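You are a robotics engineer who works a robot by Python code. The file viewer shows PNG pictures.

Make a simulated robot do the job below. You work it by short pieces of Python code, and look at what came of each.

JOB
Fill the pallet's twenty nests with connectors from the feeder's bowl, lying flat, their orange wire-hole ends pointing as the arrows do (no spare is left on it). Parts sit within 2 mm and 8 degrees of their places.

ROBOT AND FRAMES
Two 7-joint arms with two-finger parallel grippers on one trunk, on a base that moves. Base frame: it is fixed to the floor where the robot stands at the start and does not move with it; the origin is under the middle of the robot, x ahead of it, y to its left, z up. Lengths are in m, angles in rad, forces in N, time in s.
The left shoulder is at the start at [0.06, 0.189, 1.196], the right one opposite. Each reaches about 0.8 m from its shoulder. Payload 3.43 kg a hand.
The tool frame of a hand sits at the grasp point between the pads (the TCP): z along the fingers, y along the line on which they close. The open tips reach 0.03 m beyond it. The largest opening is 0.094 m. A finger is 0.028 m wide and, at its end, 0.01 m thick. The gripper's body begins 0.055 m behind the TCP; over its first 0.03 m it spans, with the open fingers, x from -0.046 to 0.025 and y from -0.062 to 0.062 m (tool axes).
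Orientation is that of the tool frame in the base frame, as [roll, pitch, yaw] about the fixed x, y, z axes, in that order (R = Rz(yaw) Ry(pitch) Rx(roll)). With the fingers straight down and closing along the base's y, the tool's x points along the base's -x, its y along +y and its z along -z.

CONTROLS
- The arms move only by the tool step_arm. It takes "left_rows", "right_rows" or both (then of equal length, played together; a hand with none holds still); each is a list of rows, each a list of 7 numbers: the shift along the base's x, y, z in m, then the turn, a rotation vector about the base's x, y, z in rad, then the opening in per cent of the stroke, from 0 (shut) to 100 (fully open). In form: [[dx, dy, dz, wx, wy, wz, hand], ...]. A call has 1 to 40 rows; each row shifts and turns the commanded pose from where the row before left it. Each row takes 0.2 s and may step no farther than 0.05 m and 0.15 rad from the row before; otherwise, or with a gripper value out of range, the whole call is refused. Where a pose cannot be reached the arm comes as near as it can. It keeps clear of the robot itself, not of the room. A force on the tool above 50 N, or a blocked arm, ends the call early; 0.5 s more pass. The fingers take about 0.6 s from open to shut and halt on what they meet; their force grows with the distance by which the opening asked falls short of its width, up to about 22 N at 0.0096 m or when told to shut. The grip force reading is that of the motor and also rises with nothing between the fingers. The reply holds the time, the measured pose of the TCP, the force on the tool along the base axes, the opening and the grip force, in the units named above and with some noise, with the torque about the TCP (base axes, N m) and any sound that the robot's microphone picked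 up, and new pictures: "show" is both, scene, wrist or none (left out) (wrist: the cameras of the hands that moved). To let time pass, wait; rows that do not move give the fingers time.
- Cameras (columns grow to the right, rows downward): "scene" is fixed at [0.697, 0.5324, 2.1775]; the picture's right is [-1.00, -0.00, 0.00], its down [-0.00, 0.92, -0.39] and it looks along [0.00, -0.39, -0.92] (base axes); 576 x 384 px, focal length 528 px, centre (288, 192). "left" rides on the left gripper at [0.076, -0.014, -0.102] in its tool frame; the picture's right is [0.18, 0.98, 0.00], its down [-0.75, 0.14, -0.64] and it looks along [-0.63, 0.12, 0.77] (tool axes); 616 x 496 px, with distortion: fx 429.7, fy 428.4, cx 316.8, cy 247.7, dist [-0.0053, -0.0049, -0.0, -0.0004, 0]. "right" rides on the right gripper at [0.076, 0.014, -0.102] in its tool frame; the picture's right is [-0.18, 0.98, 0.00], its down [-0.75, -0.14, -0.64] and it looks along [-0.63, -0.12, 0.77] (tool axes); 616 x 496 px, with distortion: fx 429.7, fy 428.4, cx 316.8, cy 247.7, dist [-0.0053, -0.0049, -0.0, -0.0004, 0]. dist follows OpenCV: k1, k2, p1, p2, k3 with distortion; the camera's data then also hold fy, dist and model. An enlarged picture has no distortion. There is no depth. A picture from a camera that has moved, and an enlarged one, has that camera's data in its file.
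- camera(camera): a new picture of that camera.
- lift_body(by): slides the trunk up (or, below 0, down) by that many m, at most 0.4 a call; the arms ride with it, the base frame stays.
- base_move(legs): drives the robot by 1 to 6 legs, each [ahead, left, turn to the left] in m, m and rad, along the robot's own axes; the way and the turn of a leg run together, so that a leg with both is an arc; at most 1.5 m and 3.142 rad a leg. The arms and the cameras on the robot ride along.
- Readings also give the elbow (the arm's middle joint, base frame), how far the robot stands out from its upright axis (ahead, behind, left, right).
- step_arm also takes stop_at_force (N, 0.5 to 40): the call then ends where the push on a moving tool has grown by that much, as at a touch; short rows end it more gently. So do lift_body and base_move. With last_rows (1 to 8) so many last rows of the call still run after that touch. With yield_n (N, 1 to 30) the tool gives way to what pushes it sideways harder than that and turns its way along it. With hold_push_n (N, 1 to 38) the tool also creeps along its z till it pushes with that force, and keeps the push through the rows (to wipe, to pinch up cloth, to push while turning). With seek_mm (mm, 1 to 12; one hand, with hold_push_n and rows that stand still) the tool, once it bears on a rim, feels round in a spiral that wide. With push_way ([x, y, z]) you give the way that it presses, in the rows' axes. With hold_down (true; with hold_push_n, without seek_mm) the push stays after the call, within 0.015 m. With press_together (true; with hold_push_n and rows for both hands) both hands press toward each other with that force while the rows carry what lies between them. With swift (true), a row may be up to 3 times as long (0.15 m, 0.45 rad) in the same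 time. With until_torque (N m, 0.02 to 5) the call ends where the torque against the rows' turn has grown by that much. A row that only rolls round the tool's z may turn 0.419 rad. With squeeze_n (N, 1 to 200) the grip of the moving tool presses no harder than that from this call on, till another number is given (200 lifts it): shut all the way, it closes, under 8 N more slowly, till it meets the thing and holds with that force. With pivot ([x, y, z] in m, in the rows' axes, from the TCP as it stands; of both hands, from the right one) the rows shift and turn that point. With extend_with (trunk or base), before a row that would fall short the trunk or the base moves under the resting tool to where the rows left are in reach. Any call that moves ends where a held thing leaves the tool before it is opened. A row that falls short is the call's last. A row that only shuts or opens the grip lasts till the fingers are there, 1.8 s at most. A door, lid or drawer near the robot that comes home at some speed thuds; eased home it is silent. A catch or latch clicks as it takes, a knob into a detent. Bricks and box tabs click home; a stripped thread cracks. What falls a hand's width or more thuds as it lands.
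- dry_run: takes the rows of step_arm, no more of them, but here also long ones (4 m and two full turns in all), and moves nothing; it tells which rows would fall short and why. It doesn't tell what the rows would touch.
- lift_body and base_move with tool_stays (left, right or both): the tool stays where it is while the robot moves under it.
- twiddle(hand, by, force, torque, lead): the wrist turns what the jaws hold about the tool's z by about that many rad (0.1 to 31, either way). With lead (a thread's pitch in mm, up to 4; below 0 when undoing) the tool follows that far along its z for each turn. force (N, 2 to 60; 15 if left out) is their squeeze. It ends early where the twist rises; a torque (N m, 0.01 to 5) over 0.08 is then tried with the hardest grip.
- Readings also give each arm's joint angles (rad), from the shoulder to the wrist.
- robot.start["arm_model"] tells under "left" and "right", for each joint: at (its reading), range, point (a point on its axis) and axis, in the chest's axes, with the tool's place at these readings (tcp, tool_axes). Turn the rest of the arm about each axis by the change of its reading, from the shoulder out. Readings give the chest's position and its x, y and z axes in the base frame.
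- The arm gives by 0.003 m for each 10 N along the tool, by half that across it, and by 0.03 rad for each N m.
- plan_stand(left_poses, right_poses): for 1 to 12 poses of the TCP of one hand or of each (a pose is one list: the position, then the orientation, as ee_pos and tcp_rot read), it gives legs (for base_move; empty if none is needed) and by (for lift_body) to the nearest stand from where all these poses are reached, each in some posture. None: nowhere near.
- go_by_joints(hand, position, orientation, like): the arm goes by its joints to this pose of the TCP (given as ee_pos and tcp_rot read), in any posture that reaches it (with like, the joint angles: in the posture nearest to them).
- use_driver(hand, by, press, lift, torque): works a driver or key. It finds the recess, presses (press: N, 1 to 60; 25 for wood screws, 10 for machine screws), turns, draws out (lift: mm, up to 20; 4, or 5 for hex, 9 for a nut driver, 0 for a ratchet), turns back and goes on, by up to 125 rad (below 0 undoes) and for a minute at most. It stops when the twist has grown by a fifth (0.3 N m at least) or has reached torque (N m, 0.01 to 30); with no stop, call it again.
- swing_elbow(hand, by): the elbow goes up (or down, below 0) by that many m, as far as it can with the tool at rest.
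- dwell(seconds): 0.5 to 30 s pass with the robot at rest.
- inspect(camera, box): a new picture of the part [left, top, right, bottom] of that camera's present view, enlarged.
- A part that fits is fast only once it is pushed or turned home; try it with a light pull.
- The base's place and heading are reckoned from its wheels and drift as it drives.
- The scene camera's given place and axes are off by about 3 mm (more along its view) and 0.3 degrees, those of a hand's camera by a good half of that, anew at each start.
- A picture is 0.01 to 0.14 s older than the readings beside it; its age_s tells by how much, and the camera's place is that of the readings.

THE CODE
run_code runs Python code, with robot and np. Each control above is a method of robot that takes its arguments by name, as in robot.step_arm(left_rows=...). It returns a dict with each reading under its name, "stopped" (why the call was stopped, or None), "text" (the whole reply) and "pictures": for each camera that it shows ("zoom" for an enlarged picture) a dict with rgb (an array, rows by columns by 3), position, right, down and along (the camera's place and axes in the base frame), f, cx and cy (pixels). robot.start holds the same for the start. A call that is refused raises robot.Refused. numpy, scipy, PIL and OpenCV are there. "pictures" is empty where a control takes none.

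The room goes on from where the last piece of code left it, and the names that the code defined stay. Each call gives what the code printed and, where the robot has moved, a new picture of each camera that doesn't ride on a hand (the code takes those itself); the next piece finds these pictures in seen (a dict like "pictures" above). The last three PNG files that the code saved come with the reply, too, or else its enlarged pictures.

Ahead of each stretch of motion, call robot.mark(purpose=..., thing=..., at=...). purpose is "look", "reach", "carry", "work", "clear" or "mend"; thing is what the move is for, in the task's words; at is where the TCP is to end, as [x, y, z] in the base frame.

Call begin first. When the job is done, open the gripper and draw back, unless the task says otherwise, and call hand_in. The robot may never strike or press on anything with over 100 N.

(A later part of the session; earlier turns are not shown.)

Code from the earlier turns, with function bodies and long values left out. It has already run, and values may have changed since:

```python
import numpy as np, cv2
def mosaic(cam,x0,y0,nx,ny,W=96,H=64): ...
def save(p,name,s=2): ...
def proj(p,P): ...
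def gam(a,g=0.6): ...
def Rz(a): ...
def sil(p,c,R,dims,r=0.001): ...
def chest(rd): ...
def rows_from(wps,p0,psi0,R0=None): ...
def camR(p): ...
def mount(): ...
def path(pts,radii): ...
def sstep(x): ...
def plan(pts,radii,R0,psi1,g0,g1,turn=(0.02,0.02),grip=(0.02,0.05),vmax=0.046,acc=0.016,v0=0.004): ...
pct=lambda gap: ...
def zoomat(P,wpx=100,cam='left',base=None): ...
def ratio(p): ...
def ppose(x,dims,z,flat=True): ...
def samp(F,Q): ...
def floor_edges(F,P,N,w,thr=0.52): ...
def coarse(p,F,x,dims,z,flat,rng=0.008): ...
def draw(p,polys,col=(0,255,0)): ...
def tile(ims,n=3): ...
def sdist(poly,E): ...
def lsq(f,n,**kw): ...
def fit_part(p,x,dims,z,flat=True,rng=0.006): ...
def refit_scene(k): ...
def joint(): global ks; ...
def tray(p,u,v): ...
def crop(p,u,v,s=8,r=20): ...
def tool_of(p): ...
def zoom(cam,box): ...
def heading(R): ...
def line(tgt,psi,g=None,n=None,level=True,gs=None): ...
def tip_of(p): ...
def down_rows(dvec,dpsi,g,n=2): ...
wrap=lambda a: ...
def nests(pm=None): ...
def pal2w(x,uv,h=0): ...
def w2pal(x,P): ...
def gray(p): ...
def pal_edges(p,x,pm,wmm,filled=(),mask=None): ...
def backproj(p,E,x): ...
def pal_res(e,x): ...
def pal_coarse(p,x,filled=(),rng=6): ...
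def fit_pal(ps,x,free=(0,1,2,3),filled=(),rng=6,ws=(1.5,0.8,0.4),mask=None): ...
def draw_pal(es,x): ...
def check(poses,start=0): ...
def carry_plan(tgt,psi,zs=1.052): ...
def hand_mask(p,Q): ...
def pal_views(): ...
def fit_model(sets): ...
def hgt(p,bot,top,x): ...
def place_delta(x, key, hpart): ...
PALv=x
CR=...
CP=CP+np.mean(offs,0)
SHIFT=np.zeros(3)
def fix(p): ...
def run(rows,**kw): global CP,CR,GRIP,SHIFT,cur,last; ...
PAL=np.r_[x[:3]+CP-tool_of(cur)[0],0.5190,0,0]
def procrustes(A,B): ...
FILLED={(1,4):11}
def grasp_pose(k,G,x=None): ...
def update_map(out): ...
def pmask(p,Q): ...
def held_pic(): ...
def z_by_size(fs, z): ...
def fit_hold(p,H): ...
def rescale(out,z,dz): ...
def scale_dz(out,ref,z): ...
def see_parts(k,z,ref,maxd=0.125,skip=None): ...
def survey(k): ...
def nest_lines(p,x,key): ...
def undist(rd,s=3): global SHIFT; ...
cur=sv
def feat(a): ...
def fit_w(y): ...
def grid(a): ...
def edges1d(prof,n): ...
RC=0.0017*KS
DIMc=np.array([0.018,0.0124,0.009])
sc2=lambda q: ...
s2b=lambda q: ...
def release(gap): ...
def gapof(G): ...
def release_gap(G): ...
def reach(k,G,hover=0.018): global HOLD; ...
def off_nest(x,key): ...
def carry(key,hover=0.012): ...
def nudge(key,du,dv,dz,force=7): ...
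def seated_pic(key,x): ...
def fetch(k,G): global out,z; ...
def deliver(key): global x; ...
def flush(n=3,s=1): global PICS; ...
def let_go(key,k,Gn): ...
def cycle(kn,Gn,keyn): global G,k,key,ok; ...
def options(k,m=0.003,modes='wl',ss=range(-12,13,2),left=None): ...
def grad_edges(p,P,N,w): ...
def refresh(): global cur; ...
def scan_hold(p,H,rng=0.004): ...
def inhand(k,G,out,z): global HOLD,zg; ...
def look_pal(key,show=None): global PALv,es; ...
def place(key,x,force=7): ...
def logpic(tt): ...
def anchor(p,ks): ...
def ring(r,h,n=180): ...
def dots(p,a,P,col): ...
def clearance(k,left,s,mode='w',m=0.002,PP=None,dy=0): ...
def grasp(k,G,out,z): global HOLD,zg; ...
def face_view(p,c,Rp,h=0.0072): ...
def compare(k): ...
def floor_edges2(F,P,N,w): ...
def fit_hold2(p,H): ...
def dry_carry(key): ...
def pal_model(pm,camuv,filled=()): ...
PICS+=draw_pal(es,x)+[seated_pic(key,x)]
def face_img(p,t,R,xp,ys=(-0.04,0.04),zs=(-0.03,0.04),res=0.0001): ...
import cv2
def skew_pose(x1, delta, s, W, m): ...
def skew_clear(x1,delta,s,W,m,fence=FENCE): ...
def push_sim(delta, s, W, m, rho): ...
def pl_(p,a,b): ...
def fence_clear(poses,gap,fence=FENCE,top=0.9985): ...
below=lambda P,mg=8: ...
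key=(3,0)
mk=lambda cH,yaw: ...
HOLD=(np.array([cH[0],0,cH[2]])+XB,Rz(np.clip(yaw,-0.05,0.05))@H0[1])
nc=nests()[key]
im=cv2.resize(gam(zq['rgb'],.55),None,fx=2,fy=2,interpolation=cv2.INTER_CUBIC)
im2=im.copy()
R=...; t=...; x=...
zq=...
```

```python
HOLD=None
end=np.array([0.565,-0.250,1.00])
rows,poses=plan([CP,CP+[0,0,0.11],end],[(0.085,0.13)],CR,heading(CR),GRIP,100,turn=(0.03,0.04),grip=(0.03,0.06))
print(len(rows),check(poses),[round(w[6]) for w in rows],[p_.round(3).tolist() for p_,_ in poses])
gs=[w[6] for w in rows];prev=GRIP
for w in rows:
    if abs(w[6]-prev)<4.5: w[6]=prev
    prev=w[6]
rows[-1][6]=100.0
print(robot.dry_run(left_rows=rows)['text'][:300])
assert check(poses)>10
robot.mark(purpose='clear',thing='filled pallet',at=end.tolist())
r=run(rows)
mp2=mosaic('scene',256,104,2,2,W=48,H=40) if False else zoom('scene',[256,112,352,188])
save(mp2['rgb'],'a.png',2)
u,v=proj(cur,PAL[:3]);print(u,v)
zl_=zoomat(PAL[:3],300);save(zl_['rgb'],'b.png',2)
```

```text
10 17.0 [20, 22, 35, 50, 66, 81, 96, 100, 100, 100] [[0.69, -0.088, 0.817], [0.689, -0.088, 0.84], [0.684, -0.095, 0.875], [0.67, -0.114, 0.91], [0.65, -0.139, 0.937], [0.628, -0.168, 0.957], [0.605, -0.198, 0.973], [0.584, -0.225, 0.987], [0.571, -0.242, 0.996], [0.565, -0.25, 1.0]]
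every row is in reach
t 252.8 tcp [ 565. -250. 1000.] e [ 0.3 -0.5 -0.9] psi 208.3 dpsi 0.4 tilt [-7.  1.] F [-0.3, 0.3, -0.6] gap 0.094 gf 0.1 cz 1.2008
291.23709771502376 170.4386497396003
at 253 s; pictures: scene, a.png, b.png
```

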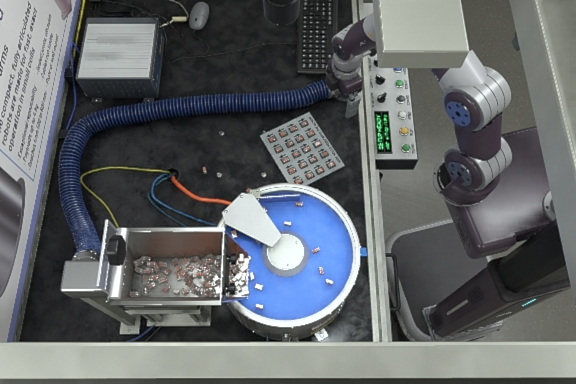

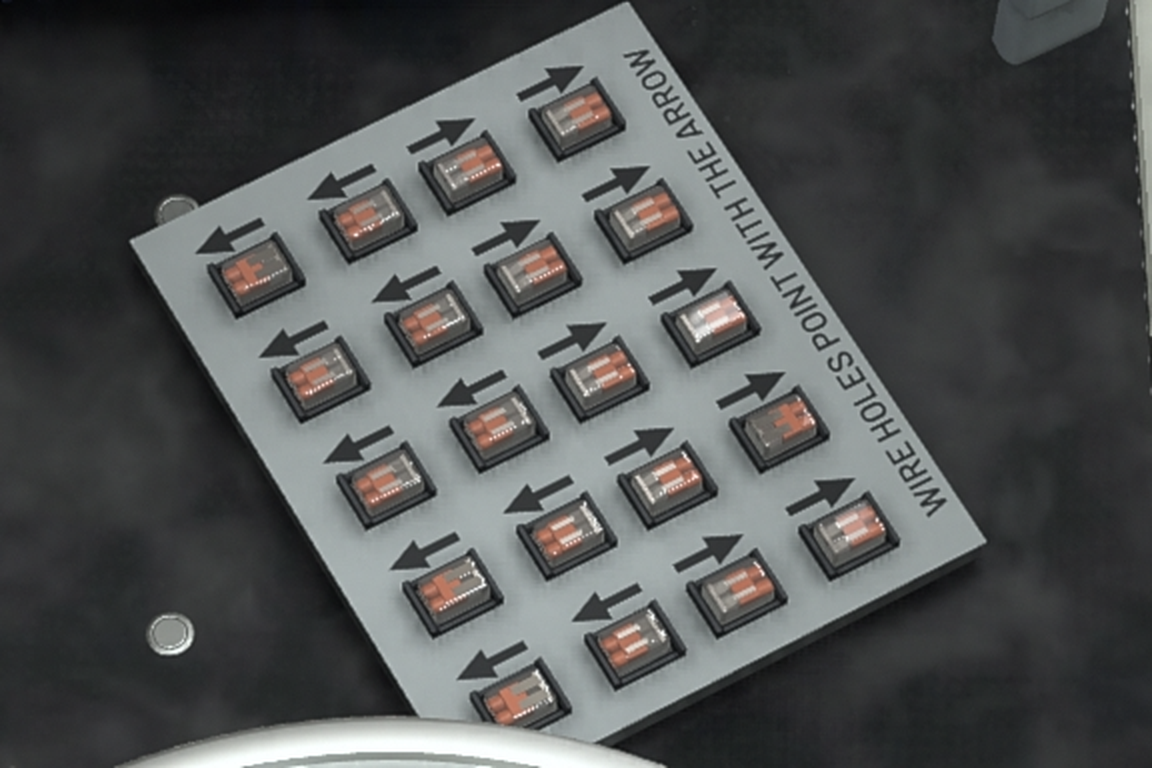

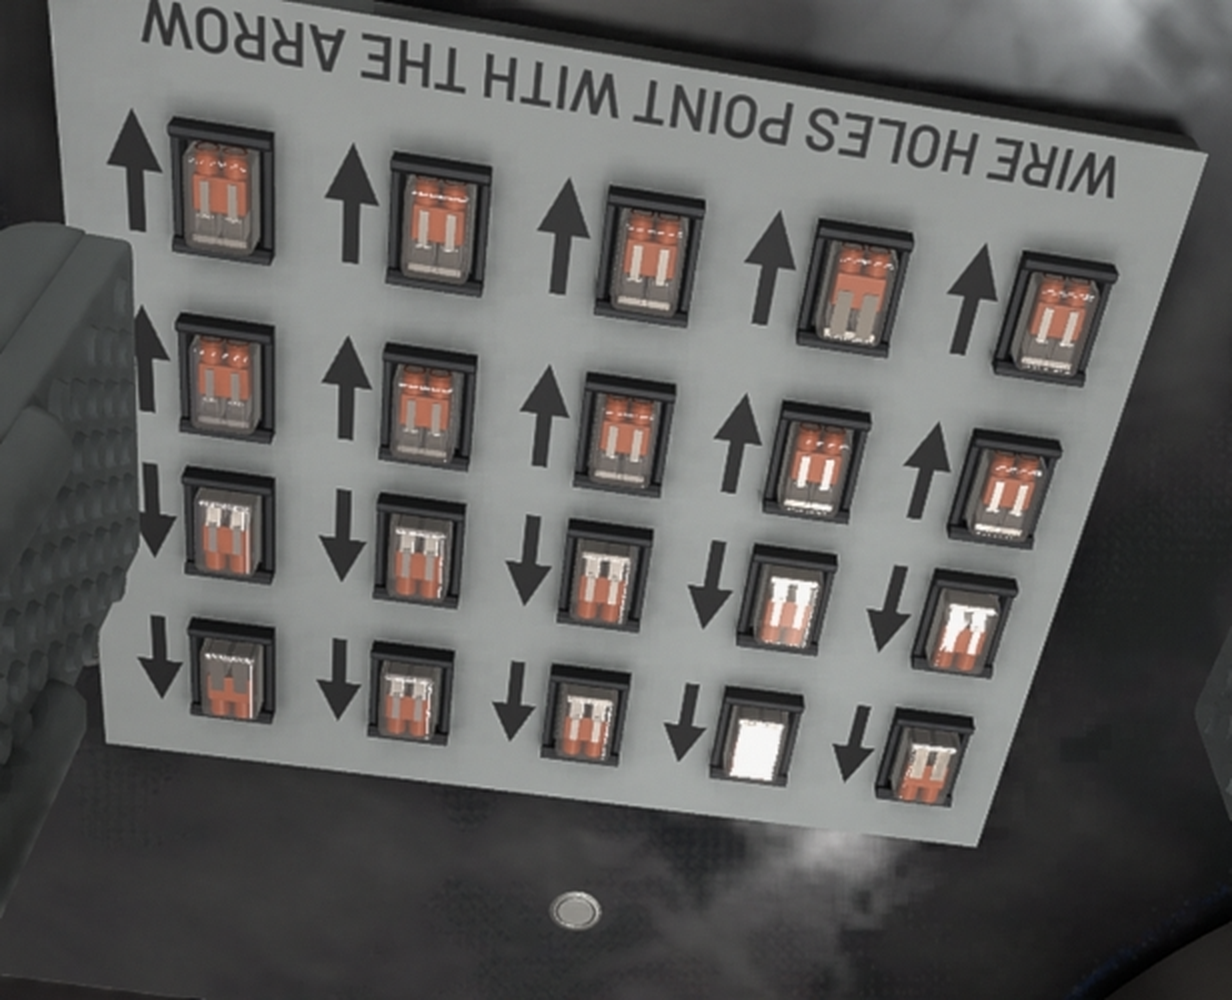

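```python
vs=[zoomat(pal2w(PAL,np.array(nests()[kk]),0),150) for kk in [(0,0),(0,2),(0,4),(2,1),(2,3),(3,0),(3,4)]]
x0=PAL.copy();x0[2]+=SHIFT[2];fl=tuple(FILLED)
nomask=lambda p,Q:np.zeros(len(Q),bool)
try:
    xf,es,q=fit_pal(vs,x0,free=(0,1,3),filled=fl,rng=5,ws=(1.2,.7),mask=nomask)
    xf,es,q=fit_pal(vs,xf,free=range(6),filled=fl,rng=0,ws=(.7,.4),mask=nomask)
except Exception as e_:
    print('fit',e_);xf=x0;q=None
print(((xf-x0)*1000).round(1),q,len(FILLED))
tiles=[]
for c_ in range(4):
    row=[]
    for r_ in range(4,-1,-1):
        P=pal2w(xf,nests()[(c_,r_)],.0045);p=zoomat(P,100);p['rgb']=gam(p['rgb'],.7)
        u,v=proj(p,P);im=np.array(draw(p,[sil(p,P,Rz(xf[3]),DIMc,RC)]))
        im=cv2.getRectSubPix(np.ascontiguousarray(im),(170,200),(float(u),float(v)));row.append(cv2.resize(im,None,fx=1.6,fy=1.6,interpolation=cv2.INTER_CUBIC))
    tiles.append(np.hstack(row))
save(np.vstack(tiles),'a.png',1)
```

```text
[ 0.2 -0.4 -0.1  0.7 -3.2  0.8] (1574, 0.058) 20
at 253 s; pictures: a.png
```

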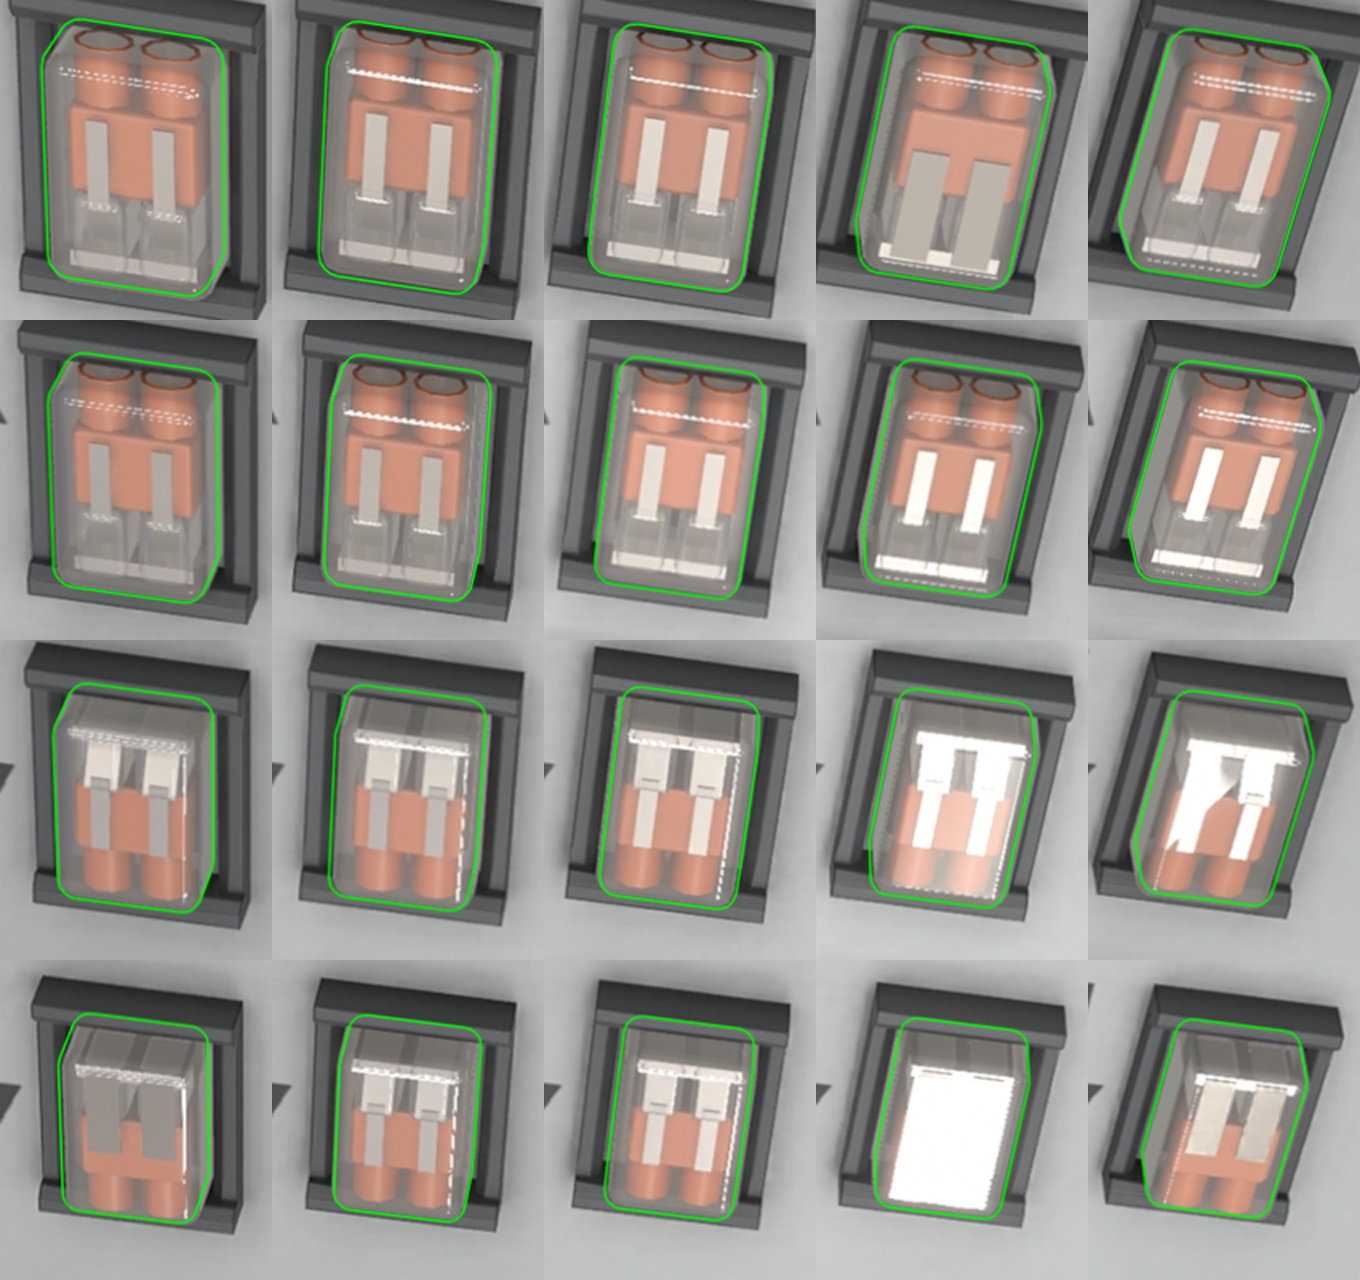

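Request:
hand_in()

```text
Handed in.
```

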